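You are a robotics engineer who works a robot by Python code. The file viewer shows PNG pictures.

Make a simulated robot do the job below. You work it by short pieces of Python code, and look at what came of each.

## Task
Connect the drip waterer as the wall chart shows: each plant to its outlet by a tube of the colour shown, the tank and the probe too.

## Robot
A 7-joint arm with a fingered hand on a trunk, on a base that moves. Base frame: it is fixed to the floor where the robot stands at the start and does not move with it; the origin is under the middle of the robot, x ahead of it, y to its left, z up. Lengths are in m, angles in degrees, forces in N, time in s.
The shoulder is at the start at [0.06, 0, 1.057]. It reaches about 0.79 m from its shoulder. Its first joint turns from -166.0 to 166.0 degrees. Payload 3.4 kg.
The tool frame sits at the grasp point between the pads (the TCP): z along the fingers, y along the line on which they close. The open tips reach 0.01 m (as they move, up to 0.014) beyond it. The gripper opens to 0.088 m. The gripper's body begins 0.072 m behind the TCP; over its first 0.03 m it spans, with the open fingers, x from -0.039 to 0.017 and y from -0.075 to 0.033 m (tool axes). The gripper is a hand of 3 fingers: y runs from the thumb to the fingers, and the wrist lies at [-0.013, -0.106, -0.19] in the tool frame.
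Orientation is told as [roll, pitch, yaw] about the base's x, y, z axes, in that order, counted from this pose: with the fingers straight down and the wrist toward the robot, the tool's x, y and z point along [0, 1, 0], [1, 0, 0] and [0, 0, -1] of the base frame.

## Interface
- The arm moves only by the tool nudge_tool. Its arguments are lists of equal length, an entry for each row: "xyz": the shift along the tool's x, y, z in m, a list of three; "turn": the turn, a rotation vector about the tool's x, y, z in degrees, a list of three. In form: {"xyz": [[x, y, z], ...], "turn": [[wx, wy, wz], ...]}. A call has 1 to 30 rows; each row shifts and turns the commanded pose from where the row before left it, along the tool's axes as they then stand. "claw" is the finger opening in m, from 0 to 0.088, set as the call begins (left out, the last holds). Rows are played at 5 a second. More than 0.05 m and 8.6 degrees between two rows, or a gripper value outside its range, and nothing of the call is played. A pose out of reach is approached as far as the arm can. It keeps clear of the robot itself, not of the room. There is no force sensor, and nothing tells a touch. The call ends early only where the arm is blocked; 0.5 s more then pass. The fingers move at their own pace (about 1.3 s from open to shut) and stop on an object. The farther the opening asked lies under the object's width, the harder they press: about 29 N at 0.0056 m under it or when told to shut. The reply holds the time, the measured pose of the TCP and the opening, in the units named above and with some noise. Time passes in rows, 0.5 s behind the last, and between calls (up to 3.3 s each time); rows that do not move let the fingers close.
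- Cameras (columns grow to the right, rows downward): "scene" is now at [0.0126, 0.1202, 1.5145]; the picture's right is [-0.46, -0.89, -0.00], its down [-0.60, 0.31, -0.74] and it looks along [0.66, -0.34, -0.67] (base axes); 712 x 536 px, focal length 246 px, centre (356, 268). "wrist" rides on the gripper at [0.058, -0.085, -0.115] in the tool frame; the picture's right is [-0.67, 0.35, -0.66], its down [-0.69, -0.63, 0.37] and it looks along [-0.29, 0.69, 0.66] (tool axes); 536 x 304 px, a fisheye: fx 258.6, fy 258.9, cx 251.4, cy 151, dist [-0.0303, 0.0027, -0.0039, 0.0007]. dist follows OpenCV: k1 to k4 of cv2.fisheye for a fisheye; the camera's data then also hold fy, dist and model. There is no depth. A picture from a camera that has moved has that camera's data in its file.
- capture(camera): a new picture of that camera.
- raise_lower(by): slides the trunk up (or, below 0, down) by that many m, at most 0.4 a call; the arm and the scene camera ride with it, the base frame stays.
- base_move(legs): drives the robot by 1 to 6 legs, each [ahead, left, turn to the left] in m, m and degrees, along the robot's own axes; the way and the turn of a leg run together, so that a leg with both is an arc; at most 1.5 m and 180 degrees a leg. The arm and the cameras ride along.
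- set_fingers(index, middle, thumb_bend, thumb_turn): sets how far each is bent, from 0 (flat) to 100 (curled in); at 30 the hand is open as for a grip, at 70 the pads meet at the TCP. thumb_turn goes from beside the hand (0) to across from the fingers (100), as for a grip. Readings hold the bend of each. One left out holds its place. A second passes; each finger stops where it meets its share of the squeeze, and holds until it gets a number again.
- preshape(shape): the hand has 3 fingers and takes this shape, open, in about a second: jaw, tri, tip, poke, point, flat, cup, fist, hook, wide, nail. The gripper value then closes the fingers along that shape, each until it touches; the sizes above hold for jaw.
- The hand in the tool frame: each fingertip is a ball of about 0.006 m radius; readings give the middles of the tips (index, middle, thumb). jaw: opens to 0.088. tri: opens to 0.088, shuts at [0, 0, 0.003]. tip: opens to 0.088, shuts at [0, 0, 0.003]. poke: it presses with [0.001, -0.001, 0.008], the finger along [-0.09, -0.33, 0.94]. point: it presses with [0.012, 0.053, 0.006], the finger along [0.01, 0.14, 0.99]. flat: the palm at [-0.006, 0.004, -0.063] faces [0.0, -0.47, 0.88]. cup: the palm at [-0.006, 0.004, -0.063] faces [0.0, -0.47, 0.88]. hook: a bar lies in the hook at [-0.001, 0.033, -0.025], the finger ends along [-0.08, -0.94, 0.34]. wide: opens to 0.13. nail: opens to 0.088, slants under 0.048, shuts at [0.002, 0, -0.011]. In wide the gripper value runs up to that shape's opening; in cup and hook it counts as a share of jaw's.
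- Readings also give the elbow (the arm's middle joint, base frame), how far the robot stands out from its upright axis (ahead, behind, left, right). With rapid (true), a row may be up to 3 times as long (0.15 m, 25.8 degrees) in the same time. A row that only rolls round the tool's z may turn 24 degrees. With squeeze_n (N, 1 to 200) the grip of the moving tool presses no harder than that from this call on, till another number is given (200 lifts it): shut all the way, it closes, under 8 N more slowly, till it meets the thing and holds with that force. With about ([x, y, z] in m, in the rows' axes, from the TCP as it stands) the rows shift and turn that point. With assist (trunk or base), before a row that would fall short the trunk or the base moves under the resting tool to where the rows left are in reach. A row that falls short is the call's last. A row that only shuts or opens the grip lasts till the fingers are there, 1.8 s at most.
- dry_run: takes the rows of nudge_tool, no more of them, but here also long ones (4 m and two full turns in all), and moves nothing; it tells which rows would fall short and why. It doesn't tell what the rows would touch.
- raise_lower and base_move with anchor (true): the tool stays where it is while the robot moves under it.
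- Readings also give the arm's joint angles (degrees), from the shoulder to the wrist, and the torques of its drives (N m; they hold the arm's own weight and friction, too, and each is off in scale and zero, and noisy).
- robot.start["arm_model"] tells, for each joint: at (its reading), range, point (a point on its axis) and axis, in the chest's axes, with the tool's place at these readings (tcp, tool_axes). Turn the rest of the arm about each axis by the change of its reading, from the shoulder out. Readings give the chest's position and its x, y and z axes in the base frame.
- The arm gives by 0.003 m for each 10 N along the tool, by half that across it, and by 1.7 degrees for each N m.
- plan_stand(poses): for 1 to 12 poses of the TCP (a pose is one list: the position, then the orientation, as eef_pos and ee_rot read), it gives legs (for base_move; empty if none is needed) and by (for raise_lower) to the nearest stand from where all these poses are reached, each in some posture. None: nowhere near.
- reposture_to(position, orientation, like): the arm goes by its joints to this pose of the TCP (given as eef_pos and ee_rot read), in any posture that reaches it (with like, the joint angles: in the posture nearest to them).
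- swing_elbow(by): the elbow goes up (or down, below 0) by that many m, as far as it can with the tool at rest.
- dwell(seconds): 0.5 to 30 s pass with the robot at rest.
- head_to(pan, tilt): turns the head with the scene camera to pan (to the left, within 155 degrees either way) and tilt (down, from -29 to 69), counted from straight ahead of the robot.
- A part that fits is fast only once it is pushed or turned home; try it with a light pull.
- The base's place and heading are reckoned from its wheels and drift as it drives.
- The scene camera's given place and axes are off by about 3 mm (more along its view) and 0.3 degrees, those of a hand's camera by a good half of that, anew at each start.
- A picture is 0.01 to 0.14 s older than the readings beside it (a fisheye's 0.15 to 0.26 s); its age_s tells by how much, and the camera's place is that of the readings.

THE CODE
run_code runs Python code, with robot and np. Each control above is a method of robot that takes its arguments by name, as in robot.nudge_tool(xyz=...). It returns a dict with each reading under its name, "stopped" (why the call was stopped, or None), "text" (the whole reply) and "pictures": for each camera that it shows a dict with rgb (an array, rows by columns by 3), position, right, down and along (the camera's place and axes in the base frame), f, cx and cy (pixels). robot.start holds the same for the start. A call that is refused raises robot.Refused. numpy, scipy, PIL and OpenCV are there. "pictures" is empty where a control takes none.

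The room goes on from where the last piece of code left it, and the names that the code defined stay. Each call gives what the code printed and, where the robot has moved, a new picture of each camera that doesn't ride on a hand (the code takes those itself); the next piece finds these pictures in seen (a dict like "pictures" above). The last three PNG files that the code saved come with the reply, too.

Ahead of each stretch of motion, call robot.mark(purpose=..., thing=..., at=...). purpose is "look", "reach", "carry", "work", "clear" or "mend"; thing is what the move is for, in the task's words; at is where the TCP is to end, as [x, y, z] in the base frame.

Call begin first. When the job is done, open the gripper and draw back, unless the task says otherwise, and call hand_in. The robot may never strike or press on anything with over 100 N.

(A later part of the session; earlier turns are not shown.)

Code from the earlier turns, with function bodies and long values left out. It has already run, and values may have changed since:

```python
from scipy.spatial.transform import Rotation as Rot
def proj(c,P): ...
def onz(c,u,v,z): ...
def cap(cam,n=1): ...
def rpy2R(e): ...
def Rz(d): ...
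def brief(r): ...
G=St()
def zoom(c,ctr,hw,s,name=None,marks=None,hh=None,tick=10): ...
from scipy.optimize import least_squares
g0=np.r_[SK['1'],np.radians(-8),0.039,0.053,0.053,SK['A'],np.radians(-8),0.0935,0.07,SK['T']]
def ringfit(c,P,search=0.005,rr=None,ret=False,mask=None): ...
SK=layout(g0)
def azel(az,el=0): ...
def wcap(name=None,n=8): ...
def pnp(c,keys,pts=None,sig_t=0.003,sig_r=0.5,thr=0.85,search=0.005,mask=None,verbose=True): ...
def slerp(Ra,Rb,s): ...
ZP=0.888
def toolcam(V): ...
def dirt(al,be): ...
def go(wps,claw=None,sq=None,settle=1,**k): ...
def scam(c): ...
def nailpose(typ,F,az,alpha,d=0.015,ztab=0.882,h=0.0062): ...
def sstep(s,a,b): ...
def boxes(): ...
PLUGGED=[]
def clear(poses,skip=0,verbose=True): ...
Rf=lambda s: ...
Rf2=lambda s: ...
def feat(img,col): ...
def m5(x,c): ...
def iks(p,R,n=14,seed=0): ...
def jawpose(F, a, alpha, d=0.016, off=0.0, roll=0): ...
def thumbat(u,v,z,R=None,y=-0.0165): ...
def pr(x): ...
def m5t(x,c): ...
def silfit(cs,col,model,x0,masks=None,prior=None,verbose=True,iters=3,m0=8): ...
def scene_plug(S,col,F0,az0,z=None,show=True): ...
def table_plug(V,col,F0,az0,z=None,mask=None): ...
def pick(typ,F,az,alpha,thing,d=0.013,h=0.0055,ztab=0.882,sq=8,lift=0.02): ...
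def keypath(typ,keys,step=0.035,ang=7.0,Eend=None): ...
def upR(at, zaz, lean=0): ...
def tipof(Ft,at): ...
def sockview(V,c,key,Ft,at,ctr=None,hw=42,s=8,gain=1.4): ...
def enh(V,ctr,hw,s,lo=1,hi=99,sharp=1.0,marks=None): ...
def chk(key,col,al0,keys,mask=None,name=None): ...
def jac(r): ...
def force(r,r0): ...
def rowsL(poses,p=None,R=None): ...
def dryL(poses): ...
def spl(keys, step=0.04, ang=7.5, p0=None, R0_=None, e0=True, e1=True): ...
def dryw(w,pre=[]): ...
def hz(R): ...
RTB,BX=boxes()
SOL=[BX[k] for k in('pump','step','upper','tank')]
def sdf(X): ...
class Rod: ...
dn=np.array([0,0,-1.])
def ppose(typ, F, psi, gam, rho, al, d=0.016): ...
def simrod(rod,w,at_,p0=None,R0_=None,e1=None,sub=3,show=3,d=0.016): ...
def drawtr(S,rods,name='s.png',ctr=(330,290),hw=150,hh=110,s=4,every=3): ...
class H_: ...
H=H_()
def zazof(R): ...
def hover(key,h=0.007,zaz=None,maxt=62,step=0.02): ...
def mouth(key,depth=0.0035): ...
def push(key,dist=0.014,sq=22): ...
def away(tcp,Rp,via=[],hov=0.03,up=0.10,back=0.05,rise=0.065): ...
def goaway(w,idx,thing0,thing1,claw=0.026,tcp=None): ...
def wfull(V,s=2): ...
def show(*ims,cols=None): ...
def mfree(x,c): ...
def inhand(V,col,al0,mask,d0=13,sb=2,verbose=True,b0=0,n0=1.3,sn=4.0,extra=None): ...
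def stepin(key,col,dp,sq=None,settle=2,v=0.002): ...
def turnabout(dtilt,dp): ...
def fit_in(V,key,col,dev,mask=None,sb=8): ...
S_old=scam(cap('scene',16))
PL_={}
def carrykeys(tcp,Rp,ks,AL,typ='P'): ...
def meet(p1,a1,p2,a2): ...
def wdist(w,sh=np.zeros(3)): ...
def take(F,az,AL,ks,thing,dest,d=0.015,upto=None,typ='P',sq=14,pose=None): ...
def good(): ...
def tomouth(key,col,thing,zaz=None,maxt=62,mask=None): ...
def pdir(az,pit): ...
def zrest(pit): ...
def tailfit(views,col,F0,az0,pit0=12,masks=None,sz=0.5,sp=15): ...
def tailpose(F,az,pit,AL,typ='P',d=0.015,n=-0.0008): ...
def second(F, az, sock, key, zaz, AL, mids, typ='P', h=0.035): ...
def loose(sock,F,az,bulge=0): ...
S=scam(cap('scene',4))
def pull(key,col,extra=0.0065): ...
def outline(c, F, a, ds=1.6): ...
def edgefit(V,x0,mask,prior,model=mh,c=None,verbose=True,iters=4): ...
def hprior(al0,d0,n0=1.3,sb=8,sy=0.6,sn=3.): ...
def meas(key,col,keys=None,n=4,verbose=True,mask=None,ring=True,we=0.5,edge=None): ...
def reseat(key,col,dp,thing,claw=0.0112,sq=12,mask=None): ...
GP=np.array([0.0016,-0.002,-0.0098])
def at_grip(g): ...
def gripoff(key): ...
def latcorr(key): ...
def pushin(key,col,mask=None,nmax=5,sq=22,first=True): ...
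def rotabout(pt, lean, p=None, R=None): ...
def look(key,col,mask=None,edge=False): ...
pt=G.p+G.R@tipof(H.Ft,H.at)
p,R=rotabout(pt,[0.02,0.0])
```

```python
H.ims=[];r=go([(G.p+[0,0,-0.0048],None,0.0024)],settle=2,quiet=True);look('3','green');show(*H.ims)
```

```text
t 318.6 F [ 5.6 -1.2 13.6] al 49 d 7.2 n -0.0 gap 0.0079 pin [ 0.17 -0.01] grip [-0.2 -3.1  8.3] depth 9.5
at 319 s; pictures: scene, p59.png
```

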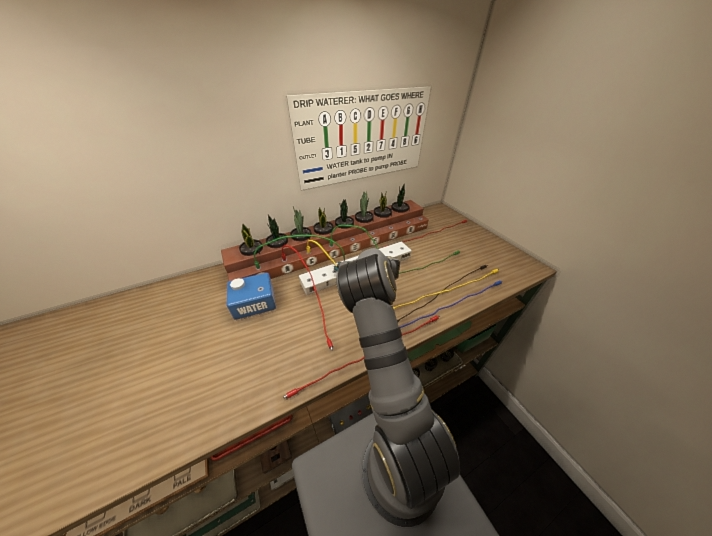

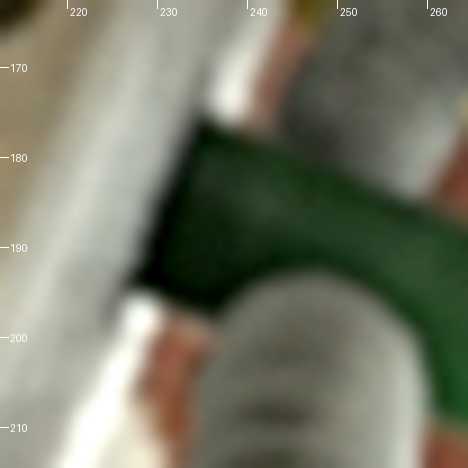

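```python
def plugged(k):PLUGGED.append(k) if isinstance(PLUGGED,list) else PLUGGED.add(k)
a_=G.R.T@dn;print('true in-hand al %.1f be %.1f'%(np.degrees(np.arctan2(a_[0],a_[2])),np.degrees(np.arcsin(a_[1]))))
H.ims=[];pull('3','green',0.005);plugged('3')
F0=onz(S,379.5,294,0.889);F,az,pit,ims=tailfit([S],'green',F0,172,20,sp=10);show(*H.ims,*ims,zoom(S,(365,265),45,5))
s=SK['D'];rod=Rod([F,F-pdir(az,pit)*0.05,(0.66,-0.33,1.0),s+[-0.03,-0.03,0.1],s+[0,0,0.05],s],L=0.48,Lg=0.14)
for i in range(30):rod.step((F,pdir(az,pit)),(s,dn))
print(rod.moment().round(1));show(zoom(S,(365,265),55,6,marks=[(proj(S,rod.X),(255,0,255))]))
```

```text
true in-hand al 57.9 be -4.0
pull F [-2.2  3.1 -2.6]
fit [ 508.62 -262.15  887.69  136.59   21.11] rms 1.29
[-0.3 -0.9 -1.1]
at 320 s; pictures: scene, p60.png, p61.png
```

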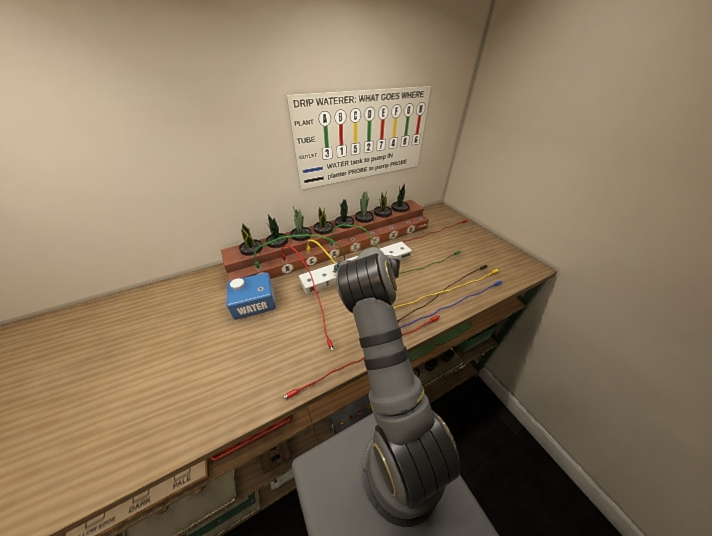

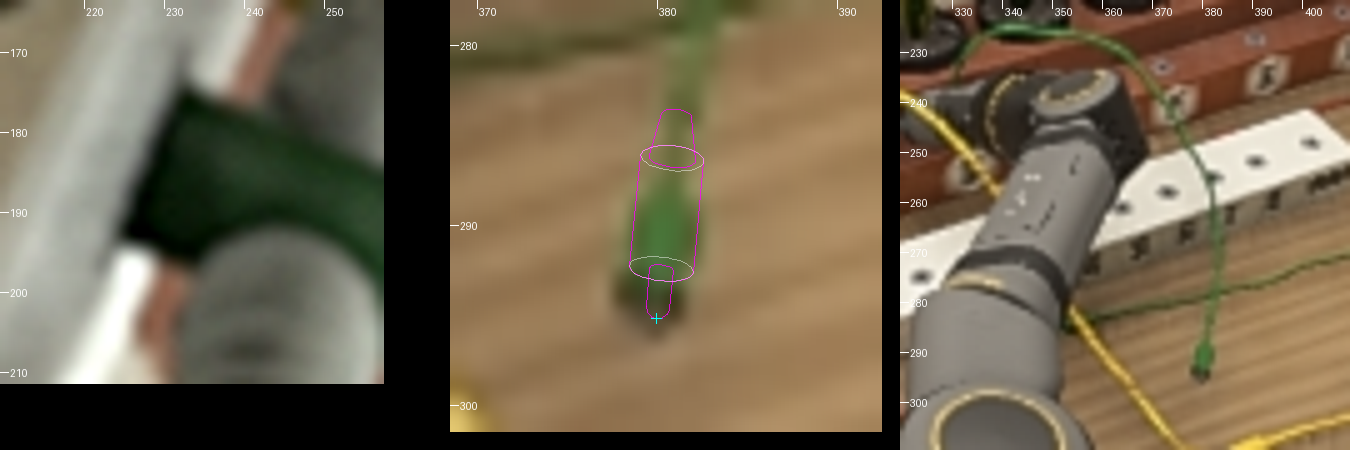

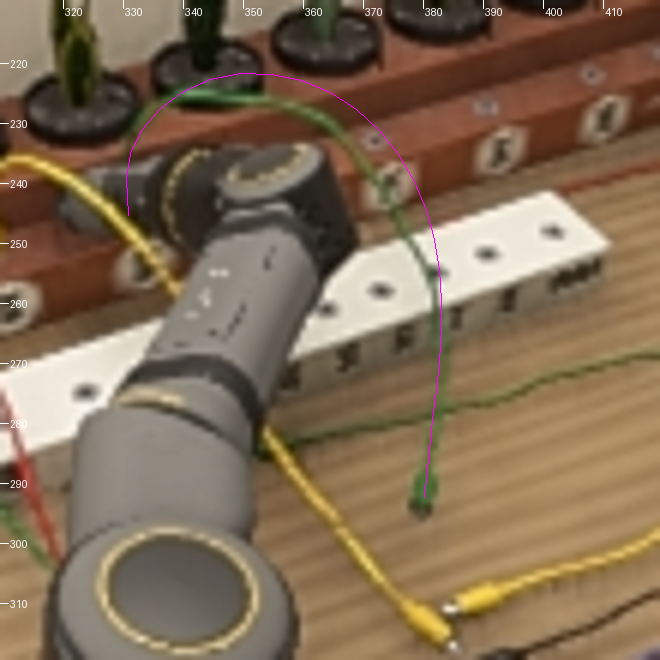

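```python
Rp=upR(dirt(42,0),-30);gq=np.array([0.515,-0.265,0.907]);pre=gq-Rp@GP-Rp[:,2]*0.055;b=hz(G.R)
keys=[(G.p-b*0.02+[0,0,0.018],None,2),(G.p-b*0.05+[0,0,0.06],slerp(G.R,Rp,0.3)),(np.array([0.52,-0.205,0.985]),slerp(G.R,Rp,0.8)),(pre,Rp,1.3)]
w,idx=spl(keys,step=0.03);dryw(w);print(wdist(w).round(2));clear(w[1:])
r=goaway(w,idx,'green plug in outlet 3','free plug of the green tube from D',tcp=gq-Rp@GP)
V=wcap('Dta',6);S=scam(cap('scene',8));show(enh(H.Vrel,proj(H.Vrel,SK['3']+[0,0,0.01]),30,8),zoom(S,(350,275),55,5));show(wfull(V))
```

```text
11 rows (every 1): every row is in reach

[0.44 0.43 0.42 0.41 0.39 0.37 0.36 0.35 0.35 0.36 0.37]
clearance mm (row, ball): {'pump': (15, 0, 3), 'plug3': (1, 0, 0)}
t 324.0 cmd [ 0.4908 -0.2487  0.9417] dev mm [-0.6  0.7 -1.5] deg [-0.  -0.2  0.1] gap 0.0265 q [  4  28 -47 115 -92 -69  -4] elb [ 0.25 -0.04  1.27] tq [0.24, -7.4, -1.82, -4.84, 0.68, -0.26, 0.01] chest z 1.0577
at 324 s; pictures: scene, p62.png, p63.png
```

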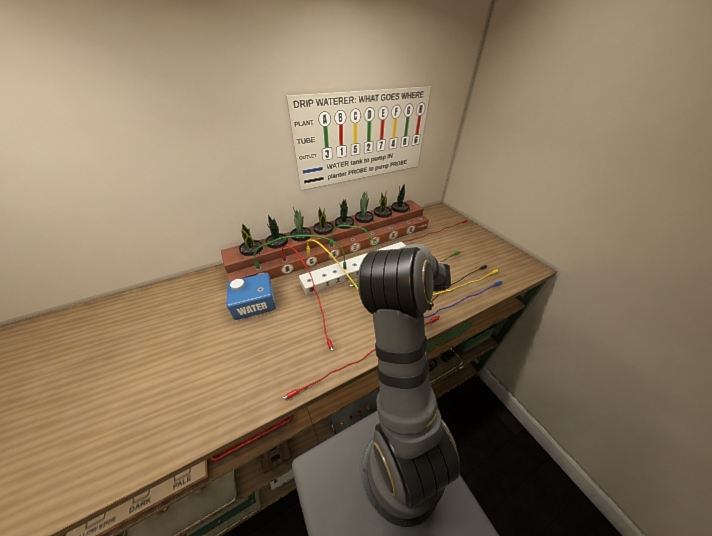

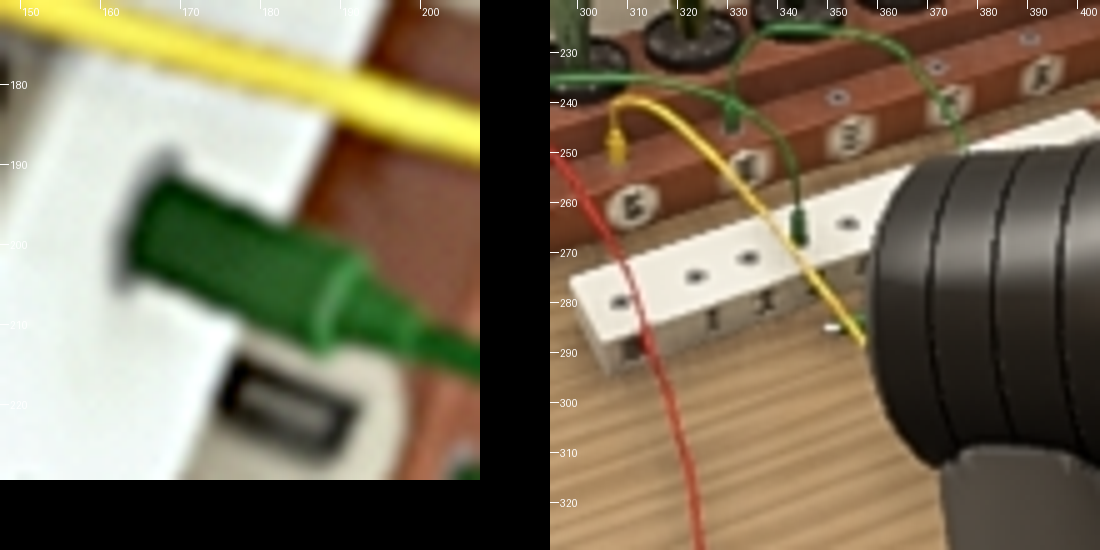

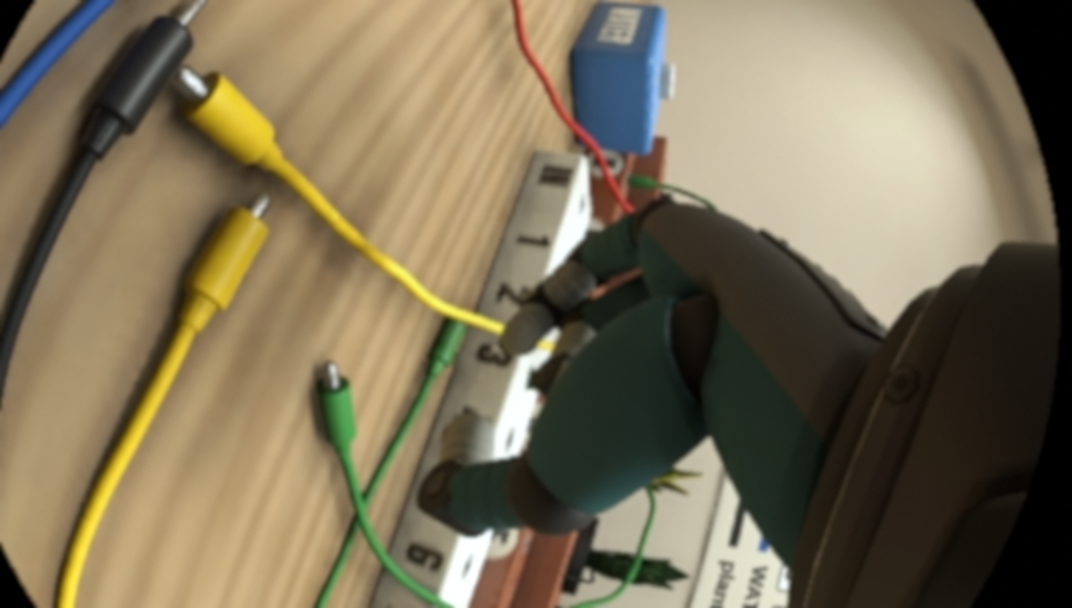

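```python
NOMASK=np.zeros((304,536),bool)
F0=onz(V,166.5,191,ZP);F1=onz(V,171,218,ZP);az0=np.degrees(np.arctan2(*(F0-F1)[[1,0]]));F,az,im=table_plug(V,'green',F0,az0,mask=NOMASK);print(F,az);show(im)
AL=54;tcp,Rp=nailpose('P',F,az,AL,d=0.016,h=0.0055);print(wdist([(tcp,Rp)]))
w,idx=spl([(tcp+[-0.005,0.005,0.045],slerp(G.R,Rp,0.75)),(tcp+[0,0,0.028],Rp)],step=0.02);dryw(w+[(tcp,Rp)])
def loose(sock,F,az,via=None):
    s=SK[sock];e=F-s;e[2]=0;rod=Rod([F,F-azel(az)*0.05]+([s+e*0.5+[0,0,0.02],s+e*0.15+[0,0,0.09]] if via is None else via)+[s+[0,0,0.05],s],L=0.48,Lg=0.14)
    for i in range(25):rod.step((F,azel(az)),(s,dn))
    return rod
Dr=loose('D',F,az,[(0.66,-0.35,0.97),SK['D']+[-0.03,-0.04,0.1]]);s2=SK['2']
for zaz in(-30,-48):
    ks=[((0.525,-0.245,0.955),az,35,0),((0.575,-0.205,1.0),(az+zaz+180)/2,72,0),(s2+[-0.012,-0.008,0.04],zaz+180,90,0)]
    w2,idx2=spl(carrykeys(tcp,Rp,ks,AL),p0=tcp,R0_=Rp);print(zaz);dryw(w2,w+[(tcp,Rp)]);clear(w2[3:])
    rod=simrod(Dr,w2,dirt(AL,0),tcp,Rp,e1=(SK['D'],dn),show=3)
    R=upR(dirt(62,0),zaz);clear([(s2+[0,0,0.012]-R@GP,R)])
drawtr(S,[rod],name='s2.png')
```

```text
fit [ 500.57 -259.01  133.36] rms 0.74
[ 0.5006 -0.259   0.888 ] 133.36135926952355
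[0.5931]
13 rows (every 1): would fall short: row 11, 12 (row 11: joint 6 at its end (1 is at the shoulder); short by 0.003 m and 2.0 degrees; no clear posture reaches the last pose from here; it does with the base 0.1 m ahead and 0.0 to the left; it does with the tool turned by [-4.0, -27.0, -12.0] degrees about the base axes; with assist the robot looks 
-30
16 rows (every 1): would fall short: row 11, 12 (row 11: joint 6 at its end (1 is at the shoulder); short by 0.003 m and 2.0 degrees; another posture of the arm reaches the last pose; with assist the robot looks for a place from which the rows are in reach)

clearance mm (row, ball): {'plug3': (19, 12, 3)}
2 [ 0.51 -0.27  0.91] tail [ 0.785 -0.234  0.931] 73 -90 My -2 |M| 2
5 [ 0.53 -0.26  0.94] tail [ 0.785 -0.234  0.931] 90 -90 My 0 |M| 2
8 [ 0.55 -0.24  0.97] tail [ 0.784 -0.234  0.931] 114 -90 My 1 |M| 2
11 [ 0.58 -0.22  1.01] tail [ 0.784 -0.234  0.931] 144 -90 My 1 |M| 1
14 [ 0.64 -0.19  0.98] tail [ 0.784 -0.234  0.931] 158 -90 My -0 |M| 1
15 [ 0.66 -0.18  0.97] tail [ 0.784 -0.234  0.931] 157 -90 My -1 |M| 1
end [ 0.784 -0.234  0.931] 158 -90
clearance mm (row, ball): {'pump': (4, 0, 3), 'plug3': (0, 0, 3)}
-48
15 rows (every 1): would fall short: row 11, 12 (row 11: joint 6 at its end (1 is at the shoulder); short by 0.003 m and 2.0 degrees; another posture of the arm reaches the last pose; with assist the robot looks for a place from which the rows are in reach)

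clearance mm (row, ball): {}
2 [ 0.51 -0.27  0.91] tail [ 0.785 -0.234  0.931] 74 -90 My -2 |M| 2
5 [ 0.53 -0.26  0.94] tail [ 0.785 -0.234  0.931] 91 -90 My 1 |M| 2
8 [ 0.55 -0.24  0.98] tail [ 0.784 -0.234  0.931] 116 -90 My 1 |M| 2
11 [ 0.58 -0.21  1.01] tail [ 0.784 -0.234  0.931] 143 -90 My 2 |M| 2
14 [ 0.65 -0.18  0.97] tail [ 0.784 -0.234  0.931] 156 -90 My -1 |M| 1
end [ 0.784 -0.234  0.931] 158 -90
clearance mm (row, ball): {'pump': (4, 0, 3), 'plug3': (9, 0, 3)}
at 324 s; pictures: scene, p64.png, s2.png
```

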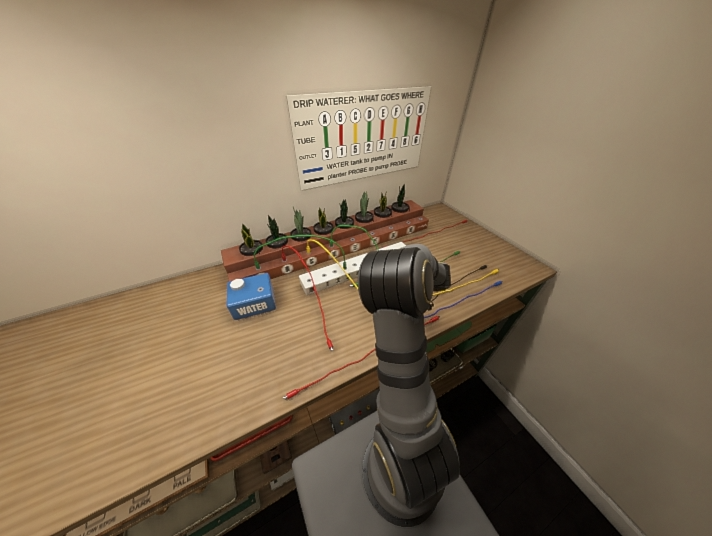

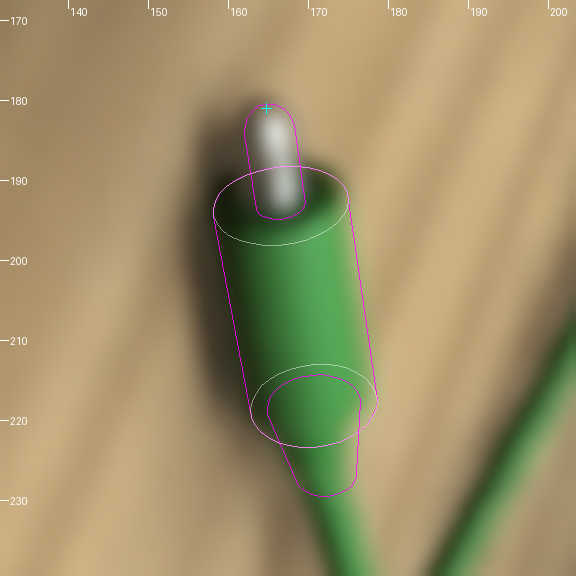

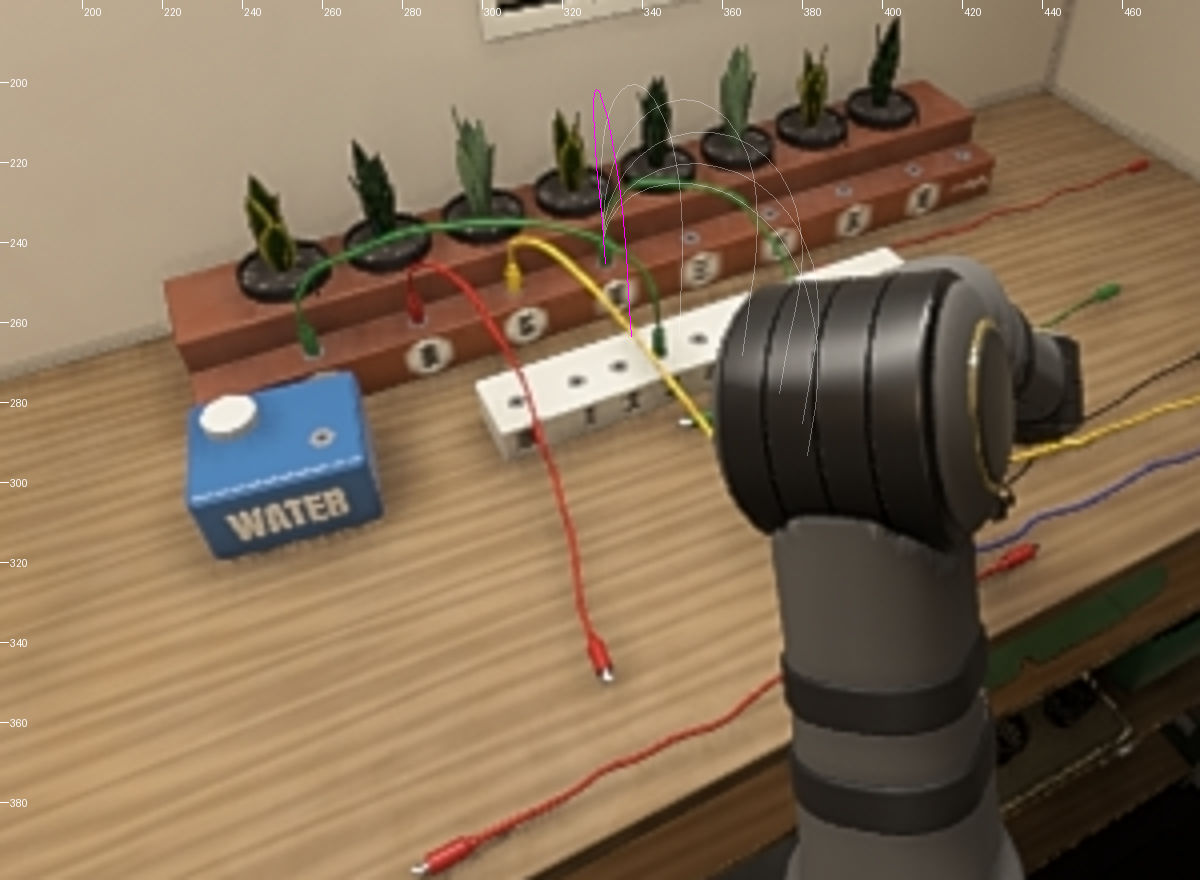

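```python
def inspose(key,al,zaz,h=0.012):
    R=upR(dirt(al,0),zaz);return SK[key]+[0,0,h]-R@GP,R
need={'Dt':nailpose('P',F,az,58),'Y2L':nailpose('P',*PL_['Y2'],58),'Y2L66':nailpose('P',*PL_['Y2'],66),'R2L':nailpose('P',np.array([0.375,0.14,ZP]),82,62),'E':inspose('E',58,-35),'F':inspose('F',58,-35),'2':inspose('2',58,-45),'4':inspose('4',58,30),'5':inspose('5',58,30),'Ct':nailpose('P',*PL_['Ct'],62)}
for dv in(0.12,0.16,0.2,0.24):
    sh=Rz(-8)@np.array([0.0,-dv,0]);print(dv,{k:round(float(wdist([v],sh)[0]),3) for k,v in need.items()})
for zaz in(15,25,35):
    print(zaz);clear([inspose('4',58,zaz)])
```

```text
0.12 {'Dt': 0.513, 'Y2L': 0.307, 'Y2L66': 0.294, 'R2L': 0.216, 'E': 0.54, 'F': 0.575, '2': 0.383, '4': 0.564, '5': 0.582, 'Ct': 0.49}
0.16 {'Dt': 0.495, 'Y2L': 0.283, 'Y2L66': 0.272, 'R2L': 0.249, 'E': 0.53, 'F': 0.559, '2': 0.387, '4': 0.548, '5': 0.564, 'Ct': 0.482}
0.2 {'Dt': 0.479, 'Y2L': 0.263, 'Y2L66': 0.255, 'R2L': 0.284, 'E': 0.523, 'F': 0.546, '2': 0.395, '4': 0.535, '5': 0.549, 'Ct': 0.476}
0.24 {'Dt': 0.466, 'Y2L': 0.249, 'Y2L66': 0.243, 'R2L': 0.32, 'E': 0.519, 'F': 0.535, '2': 0.406, '4': 0.525, '5': 0.536, 'Ct': 0.474}
15
clearance mm (row, ball): {'pump': (4, 0, 3), 'plug3': (4, 0, 2)}
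25
clearance mm (row, ball): {'pump': (4, 0, 3), 'plug3': (10, 0, 2)}
35
clearance mm (row, ball): {'pump': (-2, 0, 16), 'plug3': (15, 0, 2)}
at 324 s; pictures: none, as the robot has not moved
```

```python
def rigid(P,Q):
    P=np.array(P)[:,:2];Q=np.array(Q)[:,:2]
    f=lambda x:((P-P.mean(0))@Rz(x[2])[:2,:2].T+P.mean(0)+x[:2]*1e-3-Q).ravel()*1e3
    s=least_squares(f,np.zeros(3),loss='soft_l1',f_scale=0.7);return s.x,P.mean(0),s.fun.reshape(-1,2)
def rings(c,keys,search=0.004):
    o={}
    for k in keys:
        f=ringfit(c,SK[k],search)
        if f is not None and f[1]>0.7:o[k]=f[2]
    return o
def applyrigid(x,ctr):
    global SOL,RTB,BX
    T=lambda p:np.r_[Rz(x[2])[:2,:2]@(np.array(p)[:2]-ctr)+ctr+x[:2]*1e-3,p[2]]
    for k in SK:SK[k]=T(SK[k])
    for k in PL_:PL_[k]=(T(PL_[k][0]),PL_[k][1]+x[2])
    g0[3]+=np.radians(x[2]);RTB,BX=boxes();SOL=[BX[k] for k in('pump','step','upper','tank')];return T
free=[k for k in SK if k not in PLUGGED];ro=rings(S_old,free);print({k:((v-SK[k])[:2]*1e3).round(1) for k,v in ro.items()})
robot.mark(purpose='reach',thing='free plug of the green tube from D',at=tcp.tolist())
p_before=np.array(G.r['eef_pos']);r=robot.base_move(legs=[[0.0,-0.215,0.0]],anchor=True);G.r=r;brief(r);print(r['text'][:200]);G.stand=getattr(G,'stand',0)+1
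print('dev',((np.array(r['eef_pos'])-G.p)*1e3).round(1),Rot.from_matrix(rpy2R(r['ee_rot'])@G.R.T).as_rotvec(degrees=True).round(2))
S=scam(cap('scene',12));rn=rings(S,free,0.008);print({k:((v-SK[k])[:2]*1e3).round(1) for k,v in rn.items()})
```

```text
{'1': array([-0.2, -0.2]), '2': array([-0.2,  0.3]), '4': array([-0.3,  0.1]), '5': array([-0.4,  0.2]), '6': array([-0.6,  0.2]), '7': array([-0.8,  0.2]), '8': array([-0.7,  0. ]), 'PP': array([-0.3,  0.8]), 'E': array([-1.6,  0.3]), 'F': array([-0. , -0.2]), 'G': array([-0.6,  1.2]), 'H': array([-0.5,  0.3]), 'PL': array([-0.9,  1.1]), 'T': array([ 0.3, -0.5])}
t 328.9 stop None pos [0.4912, -0.2452, 0.941] rot [-42.3, 0.1, 60.2] gap 0.0265 bend [70.0, 93.0, 50.0, 100.0] q [-22.9, 3.0, -32.9, 140.1, -71.5, -31.4, -10.0] elbow [0.1319, -0.2058, 1.3173] base [0.0279, -0.1945, -8.0]
clock: 328.9
eef_pos: [0.4912, -0.2452, 0.941]
ee_rot: [-42.3, 0.1, 60.2]
finger_gap: 0.0265
shape: nail
bend: [70.0, 93.0, 50.0, 100.0]
fingertips: [[0.0012, 0.0191, -0.0111], [-0.0067, -0.0026, -0.0
dev [ 0.4  3.5 -0.7] [-0.24 -0.21  0.2 ]
{'1': array([0.2, 1.9]), '2': array([0.1, 1.5]), '4': array([0.5, 1.6]), '5': array([0.4, 1.7]), '6': array([0.3, 2. ]), '8': array([0.4, 1.8]), 'PP': array([0.6, 1.7]), 'E': array([-0.3,  2.5]), 'F': array([1.3, 1.9]), 'G': array([-0. ,  2.4]), 'H': array([1.1, 2. ]), 'PL': array([0.7, 2.4]), 'T': array([0.2, 2.1])}
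at 329 s; pictures: scene
```

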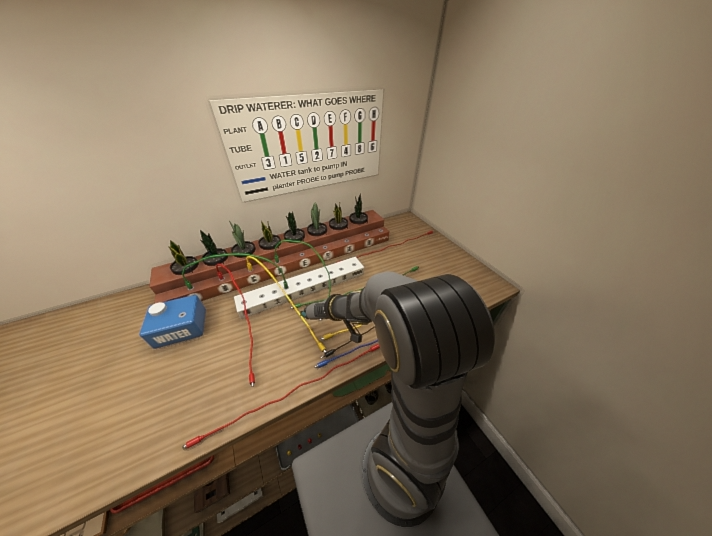

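```python
ks_=[k for k in rn if k in ro];x,ctr,res=rigid([ro[k] for k in ks_],[rn[k] for k in ks_]);print(x.round(2),np.abs(res).max().round(1));T=applyrigid(x,ctr)
Fexp=T(F);V=wcap('Dtb',8);F_,az_,im=table_plug(V,'green',F,az,mask=NOMASK);print('plug seen - expected',((F_-Fexp)*1e3).round(1),az_-az)
c=pnp(V,['1','2','4','5','6']);show(im,wfull(V))
```

```text
[0.89 1.69 0.13] 0.9
fit [ 505.1  -256.31  132.84] rms 0.66
plug seen - expected [3.8 1.4 0. ] -0.5174328278164353
pnp ['4', '6'] dev mm/deg [ 0.75  2.08  0.39 -0.12 -0.02  0.19] rms px 0.01
at 329 s; pictures: p65.png
```

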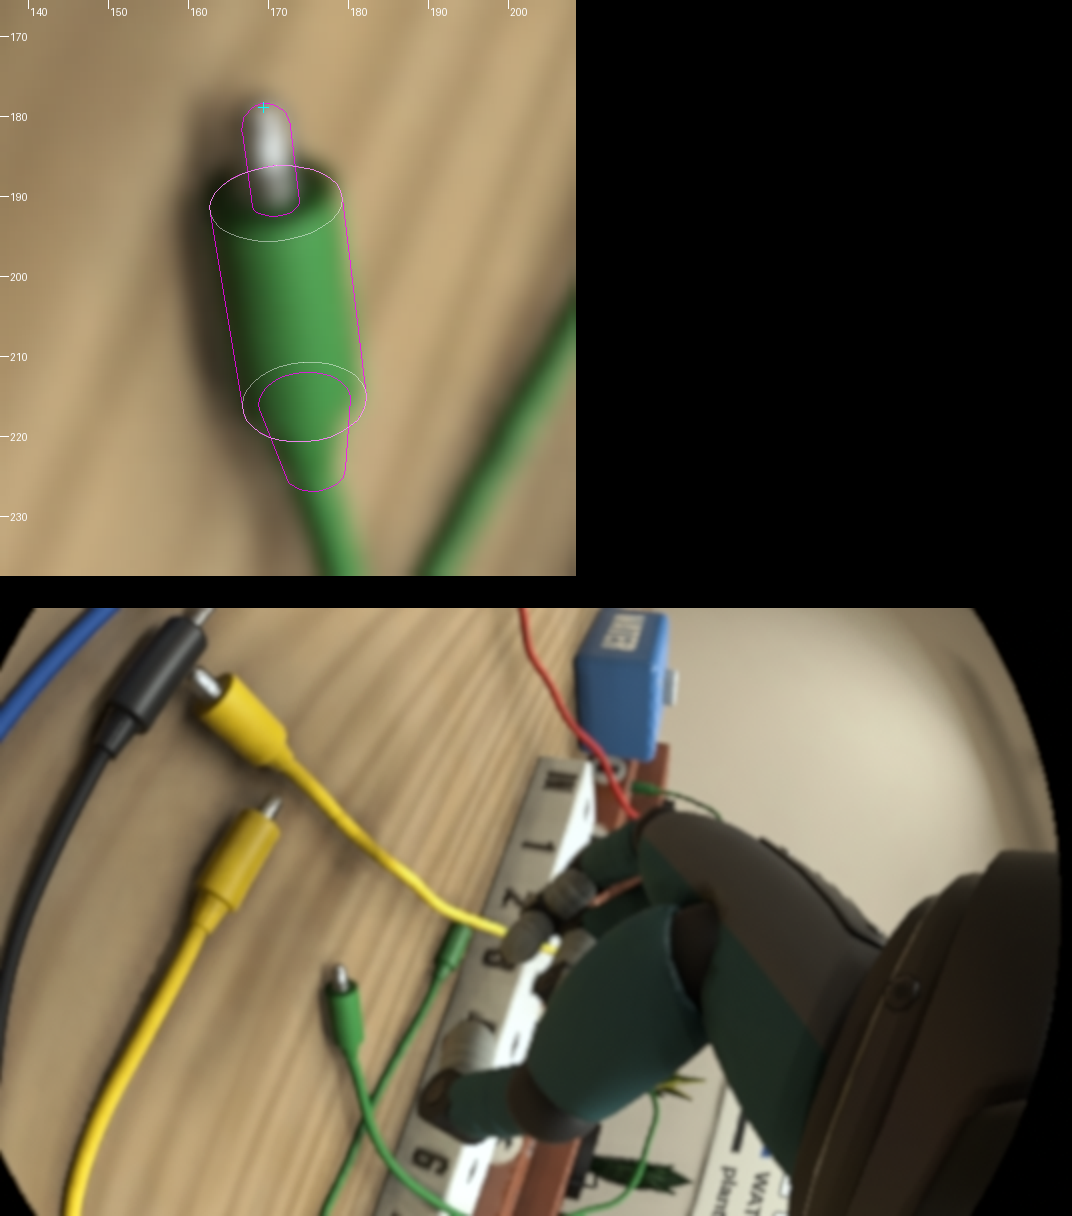

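```python
F=Fexp;AL=58;tcp,Rp=nailpose('P',F,az,AL,d=0.016,h=0.0055)
w,idx=spl([(tcp+[-0.005,0.005,0.045],slerp(G.R,Rp,0.75)),(tcp+[0,0,0.028],Rp)],step=0.02);d=dryw(w+[(tcp,Rp)])
s2=SK['2'];ks=[((0.525,-0.245,0.955),az,35,0),((0.575,-0.21,1.0),135,72,0),(s2+[-0.022,-0.016,0.035],136,90,0)]
w2,idx2=spl(carrykeys(tcp,Rp,ks,AL),p0=tcp,R0_=Rp);d2=dryw(w2,w+[(tcp,Rp)]);clear(w2[3:])
if not d.get('would fall short'):
    r=go(w,ang=8.5,settle=1);V=wcap('Dtc',6);F,az,im=table_plug(V,'green',F,az);print(F,az);show(im,wfull(V))
```

```text
13 rows (every 1): every row is in reach

15 rows (every 1): every row is in reach

clearance mm (row, ball): {}
t 331.7 cmd [ 0.5098 -0.2653  0.9054] dev mm [-0.5  2.7 -0.9] deg [-0.1 -0.3  0.4] gap 0.0265 q [  -3   49  -32   83 -113  -87   90] elb [ 0.3  -0.24  1.21] tq [0.46, -10.88, -1.63, -4.54, 0.62, -0.4, 0.05] chest z 1.0571
fit [ 503.8  -257.92  130.66] rms 0.75
[ 0.5038 -0.2579  0.888 ] 130.65560179004268
at 332 s; pictures: scene, p66.png
```

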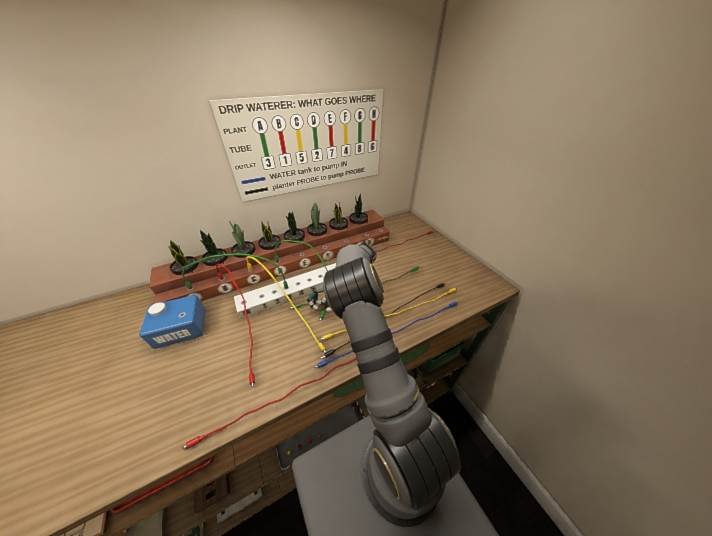

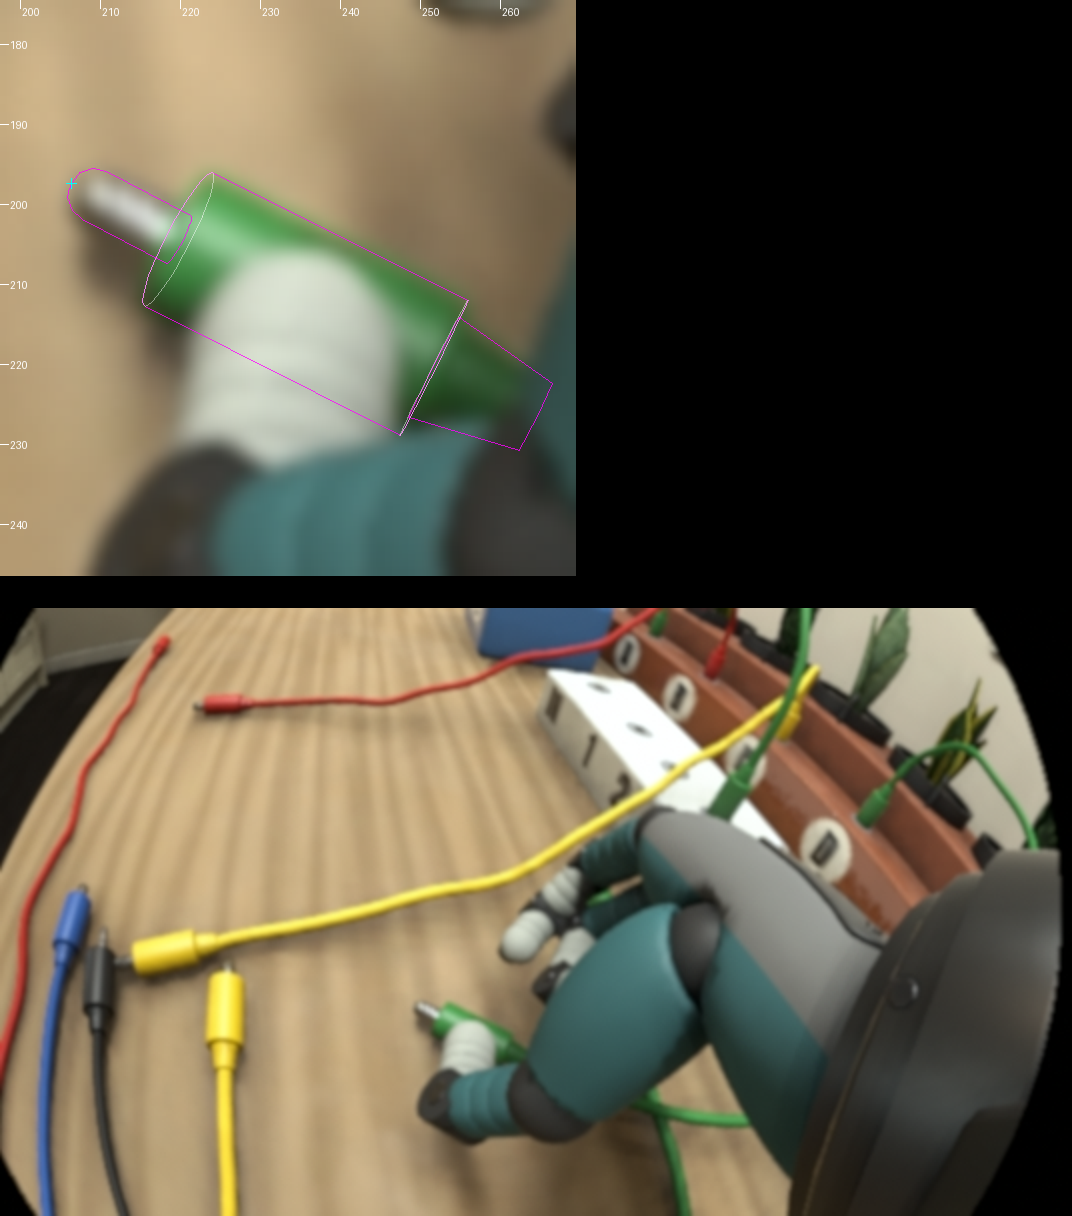

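```python
G.p=G.p+[0,0.002,0];G.R=Rz(0.6)@G.R
V=wcap('Dtc',6);F,az,im=table_plug(V,'green',F,az)
def rayaxes():
    ry=G.R@(GP-toolcam(H.V)['position']);ry=ry[:2]/np.linalg.norm(ry[:2]);return ry,np.array([-ry[1],ry[0]])
def pushin(key,col,mask=None,nmax=7,sq=22,first=True,seq=(0.085,-0.17,0.24,-0.3)):
    H.F=force(G.r,H.r0)[0];last=-9;H.ims=[];k=0
    for it in range(nmax+1):
        dep=-H.e[2]*1e3-0.44*H.F[2]
        if dep>8.4 and H.F[2]>12.3:print('HOME',round(dep,1));return True
        if H.d<8 and dep<5.5 or H.d<5 or not -4<H.n<8 or it==nmax or k>=len(seq):print('STOP');return False
        ry,lt=rayaxes();lean=-lt*(H.pin[:2]@lt)*(0.9 if dep<6 else 0);kw={};pt=G.p+G.R@tipof(H.Ft,H.at)
        dz=np.clip(0.44*(10.5-H.F[2])+(3.8 if dep>4.8 else 1.0),-1.5,6)
        if it==0 and first:
            lean=lean+ry*np.clip(0.5*(gripoff(key)[:2]@ry)/(H.d+7)-0.5*(H.pin[:2]@ry),-0.12,0.12)
            p,R=rotabout(pt,lean);pre=np.clip(0.44*(3-H.F[2]),0,2)*1e-3;p1,R1_=rotabout(pt,lean/2)
            rows=[(p1-[0,0,pre],R1_),(p-[0,0,pre],R),(p-[0,0,pre+0.0005],R),(p-[0,0,dz*1e-3+0.0012],R,0.0025)];kw=dict(claw=0.0,sq=sq)
        else:
            if dep<4.8 and H.F[2]>8.5 and dep-last<1.0 and np.linalg.norm(lean)<0.05:lean=lean+ry*seq[k];k+=1;dz=min(dz,0.8)
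            p,R=rotabout(pt,lean);rows=[(p-[0,0,dz*1e-3],R,0.002)]
        last=dep;r=go(rows,settle=1,quiet=True,ang=2.6,**kw);print('lean',lean.round(2),'dz %.1f'%dz,end=' ');look(key,col,mask)
def tomouth(key,col,thing,zaz=None,maxt=62,mask=None,we=0.5):
    H.devp=None;meas(key,col,mask=mask,we=we)
    if not good() or abs(H.al)>maxt+12:print('CHECK');return False
    hover(key,zaz=zaz,maxt=maxt);meas(key,col,mask=mask,we=we)
    if not good() or np.linalg.norm(H.e[:2])>0.005:print('CHECK');return False
    robot.mark(purpose='work',thing=thing,at=(G.p+[0,0,-0.017]).tolist())
    mouth(key,0.0038);meas(key,col,ring=False,mask=mask,edge=True,we=we);H.ims.append(enh(H.V,proj(H.V,H.V['tp']+H.V['tR']@H.Ft),24,10));return True
r=take(F,az,AL,ks,'free plug of the green tube from D','pump outlet 2',d=0.016)
if r:
    ok=tomouth('2','green','push green plug into pump outlet 2',maxt=66);show(*H.ims,cols=2);show(wfull(H.V))
```

```text
fit [ 503.73 -255.98  131.21] rms 0.75
15 rows (every 1): every row is in reach

t 334.8 gap 0.007 tips [[0.0031, 0.0079, -0.0096], [-0.0063, -0.0039, -0.0452], [0.0016, -0.0141, -0.0117]] bend [74.0, 97.0, 50.0, 100.0] dev [ 1.2  1.6 -0.8] tq [-0.13, -11.26, -1.9, -4.13, 0.39, -0.24, 0.02]
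t 336.2 cmd [ 0.5137 -0.2633  0.9099] dev mm [ 1.7  1.  -0.6] deg [-0.1 -0.3 -0.5] gap 0.0068 q [  -4   46  -32   86 -112  -84   90] elb [ 0.29 -0.23  1.22] tq [-0.29, -11.48, -2.2, -4.6, 0.45, -0.34, 0.06] chest z 1.0571
t 339.7 cmd [ 0.6453 -0.1909  0.9685] dev mm [0.  1.4 0.1] deg [-0.4  0.1 -0.4] gap 0.0058 q [-69  48 -68 112 -31 -26   1] elb [ 0.21 -0.03  1.22] tq [-0.26, -7.73, -5.19, -4.19, 0.49, -0.28, 0.0] chest z 1.0579
pnp ['2', '1', '4', 'IN'] dev mm/deg [ 1.09 -0.53  0.72 -0.23 -0.08 -0.47] rms px 0.36
al 53.8 be 0.3 d 16.1 n 2.1 edge al 61 be -8 dr -4.6 dev [1.1 0.2 0.7] tip-socket [-21.8 -18.   24.2] pin [-0.04 -0.06 -1.  ]
clearance mm (row, ball): {'plug3': (9, 0, 3)}
t 341.1 cmd [ 0.666  -0.1746  0.9514] dev mm [2.1 0.4 0.7] deg [-0.5 -0.3 -0.4] gap 0.0055 q [-68  56 -66 107 -21 -25   2] elb [ 0.22 -0.02  1.19] tq [-0.19, -8.47, -5.66, -3.64, 0.48, -0.29, 0.0] chest z 1.0579
pnp ['2', '1', 'IN'] dev mm/deg [ 0.78  0.25  1.1  -0.35  0.01 -0.22] rms px 0.1
al 53.9 be 2.8 d 16.6 n 2.2 edge al 63 be -4 dr -5.0 dev [1.9 0.4 1.8] tip-socket [1.6 1.4 8. ] pin [ 0.03  0.04 -1.  ]
t 342.7 cmd [ 0.6644 -0.1759  0.9396] dev mm [1.1 0.6 0.6] deg [-0.3 -0.3 -0.3] gap 0.006 q [-68  58 -66 107 -19 -27   2] elb [ 0.23 -0.01  1.19] tq [-0.05, -7.98, -4.55, -2.47, 0.13, -0.17, 0.06] chest z 1.0579
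F [ 2.4 -0.3  1.9]
al 53.2 be 2.4 d 15.9 n 2.2 edge al 52 be 3 dr -1.0 dev [0. 0. 0.] tip-socket [ 0.7 -0.9 -3.2] pin [ 0.13  0.02 -0.99]
at 343 s; pictures: scene, p67.png, p68.png
```

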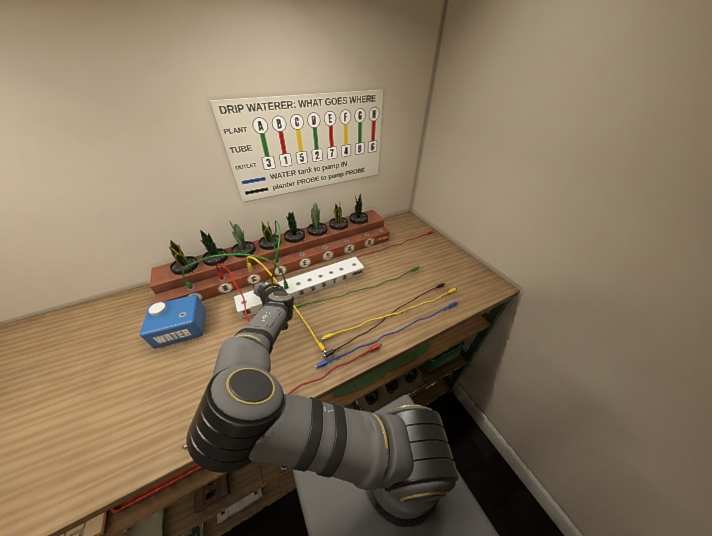

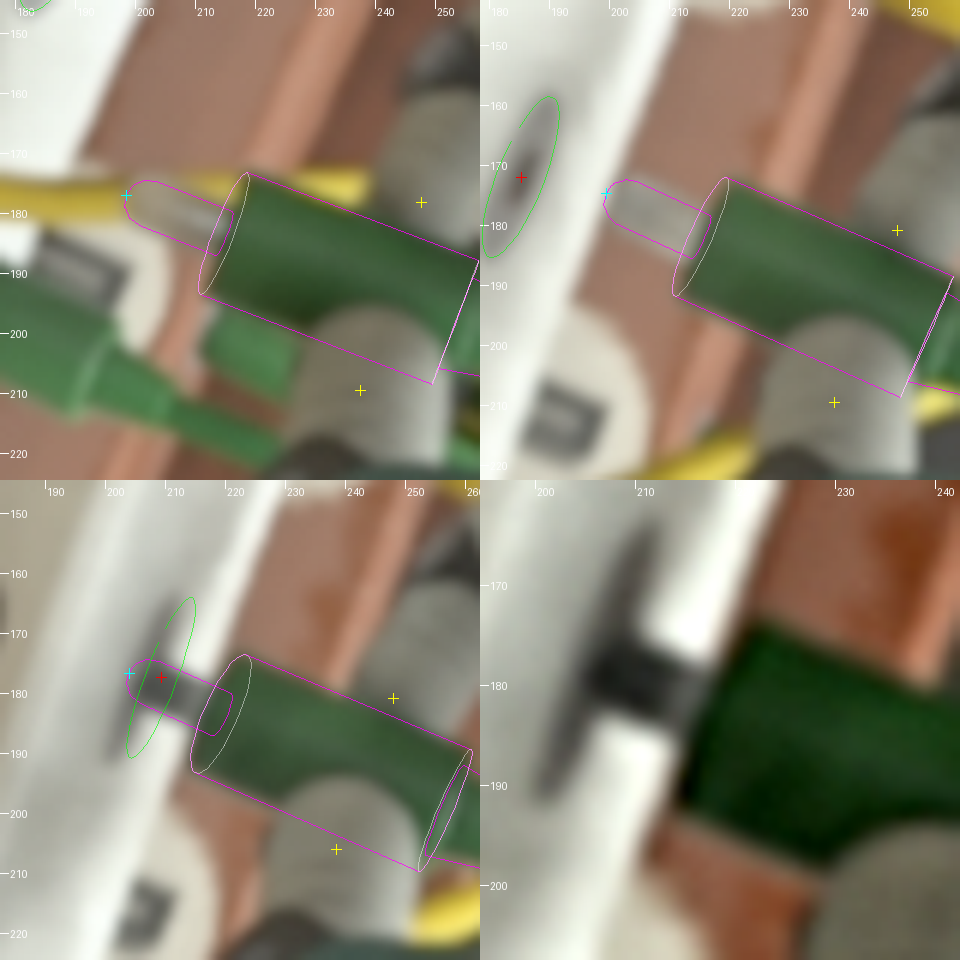

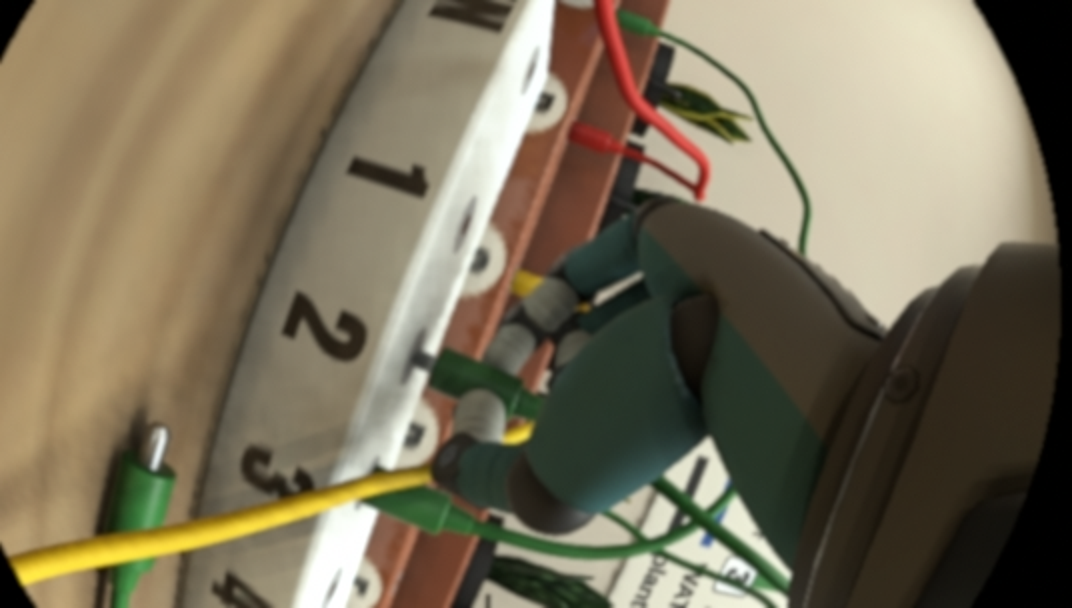

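```python
import inspect
g=globals()
ok=pushin('2','green'); show(*H.ims)
```

```text
lean [-0.11 -0.02] dz 4.8 t 345.1 F [ 1.9 -0.2  6.8] al 52 d 14.5 n 2.7 gap 0.005 pin [ 0.06 -0.01] grip [ 2.2 -0.2 18.9] depth 4.8
lean [-0. -0.] dz 2.6 t 345.9 F [ 1.8 -1.  11.2] al 51 d 14.2 n 2.7 gap 0.0046 pin [ 0.06 -0.02] grip [ 2.7  1.1 17.5] depth 5.2
lean [0.   0.01] dz 3.5 t 346.9 F [ 5.9 -1.  14.1] al 50 d 12.3 n 2.1 gap 0.0046 pin [ 0.05 -0.05] grip [ 1.4  1.5 15.3] depth 5.5
lean [0.01 0.03] dz 2.2 t 348.0 F [ 3.6 -0.9 10.3] al 51 d 11.8 n 2.2 gap 0.0047 pin [ 0.04 -0.  ] grip [ 0.4 -0.3 10.2] depth 8.9
lean [-0. -0.] dz 3.9 t 348.8 F [ 3.3 -1.1 16.9] al 51 d 11.6 n 2.1 gap 0.0045 pin [ 0.04 -0.01] grip [ 0.3 -0.2  9.8] depth 9.7
HOME 9.7
at 349 s; pictures: scene, p69.png
```

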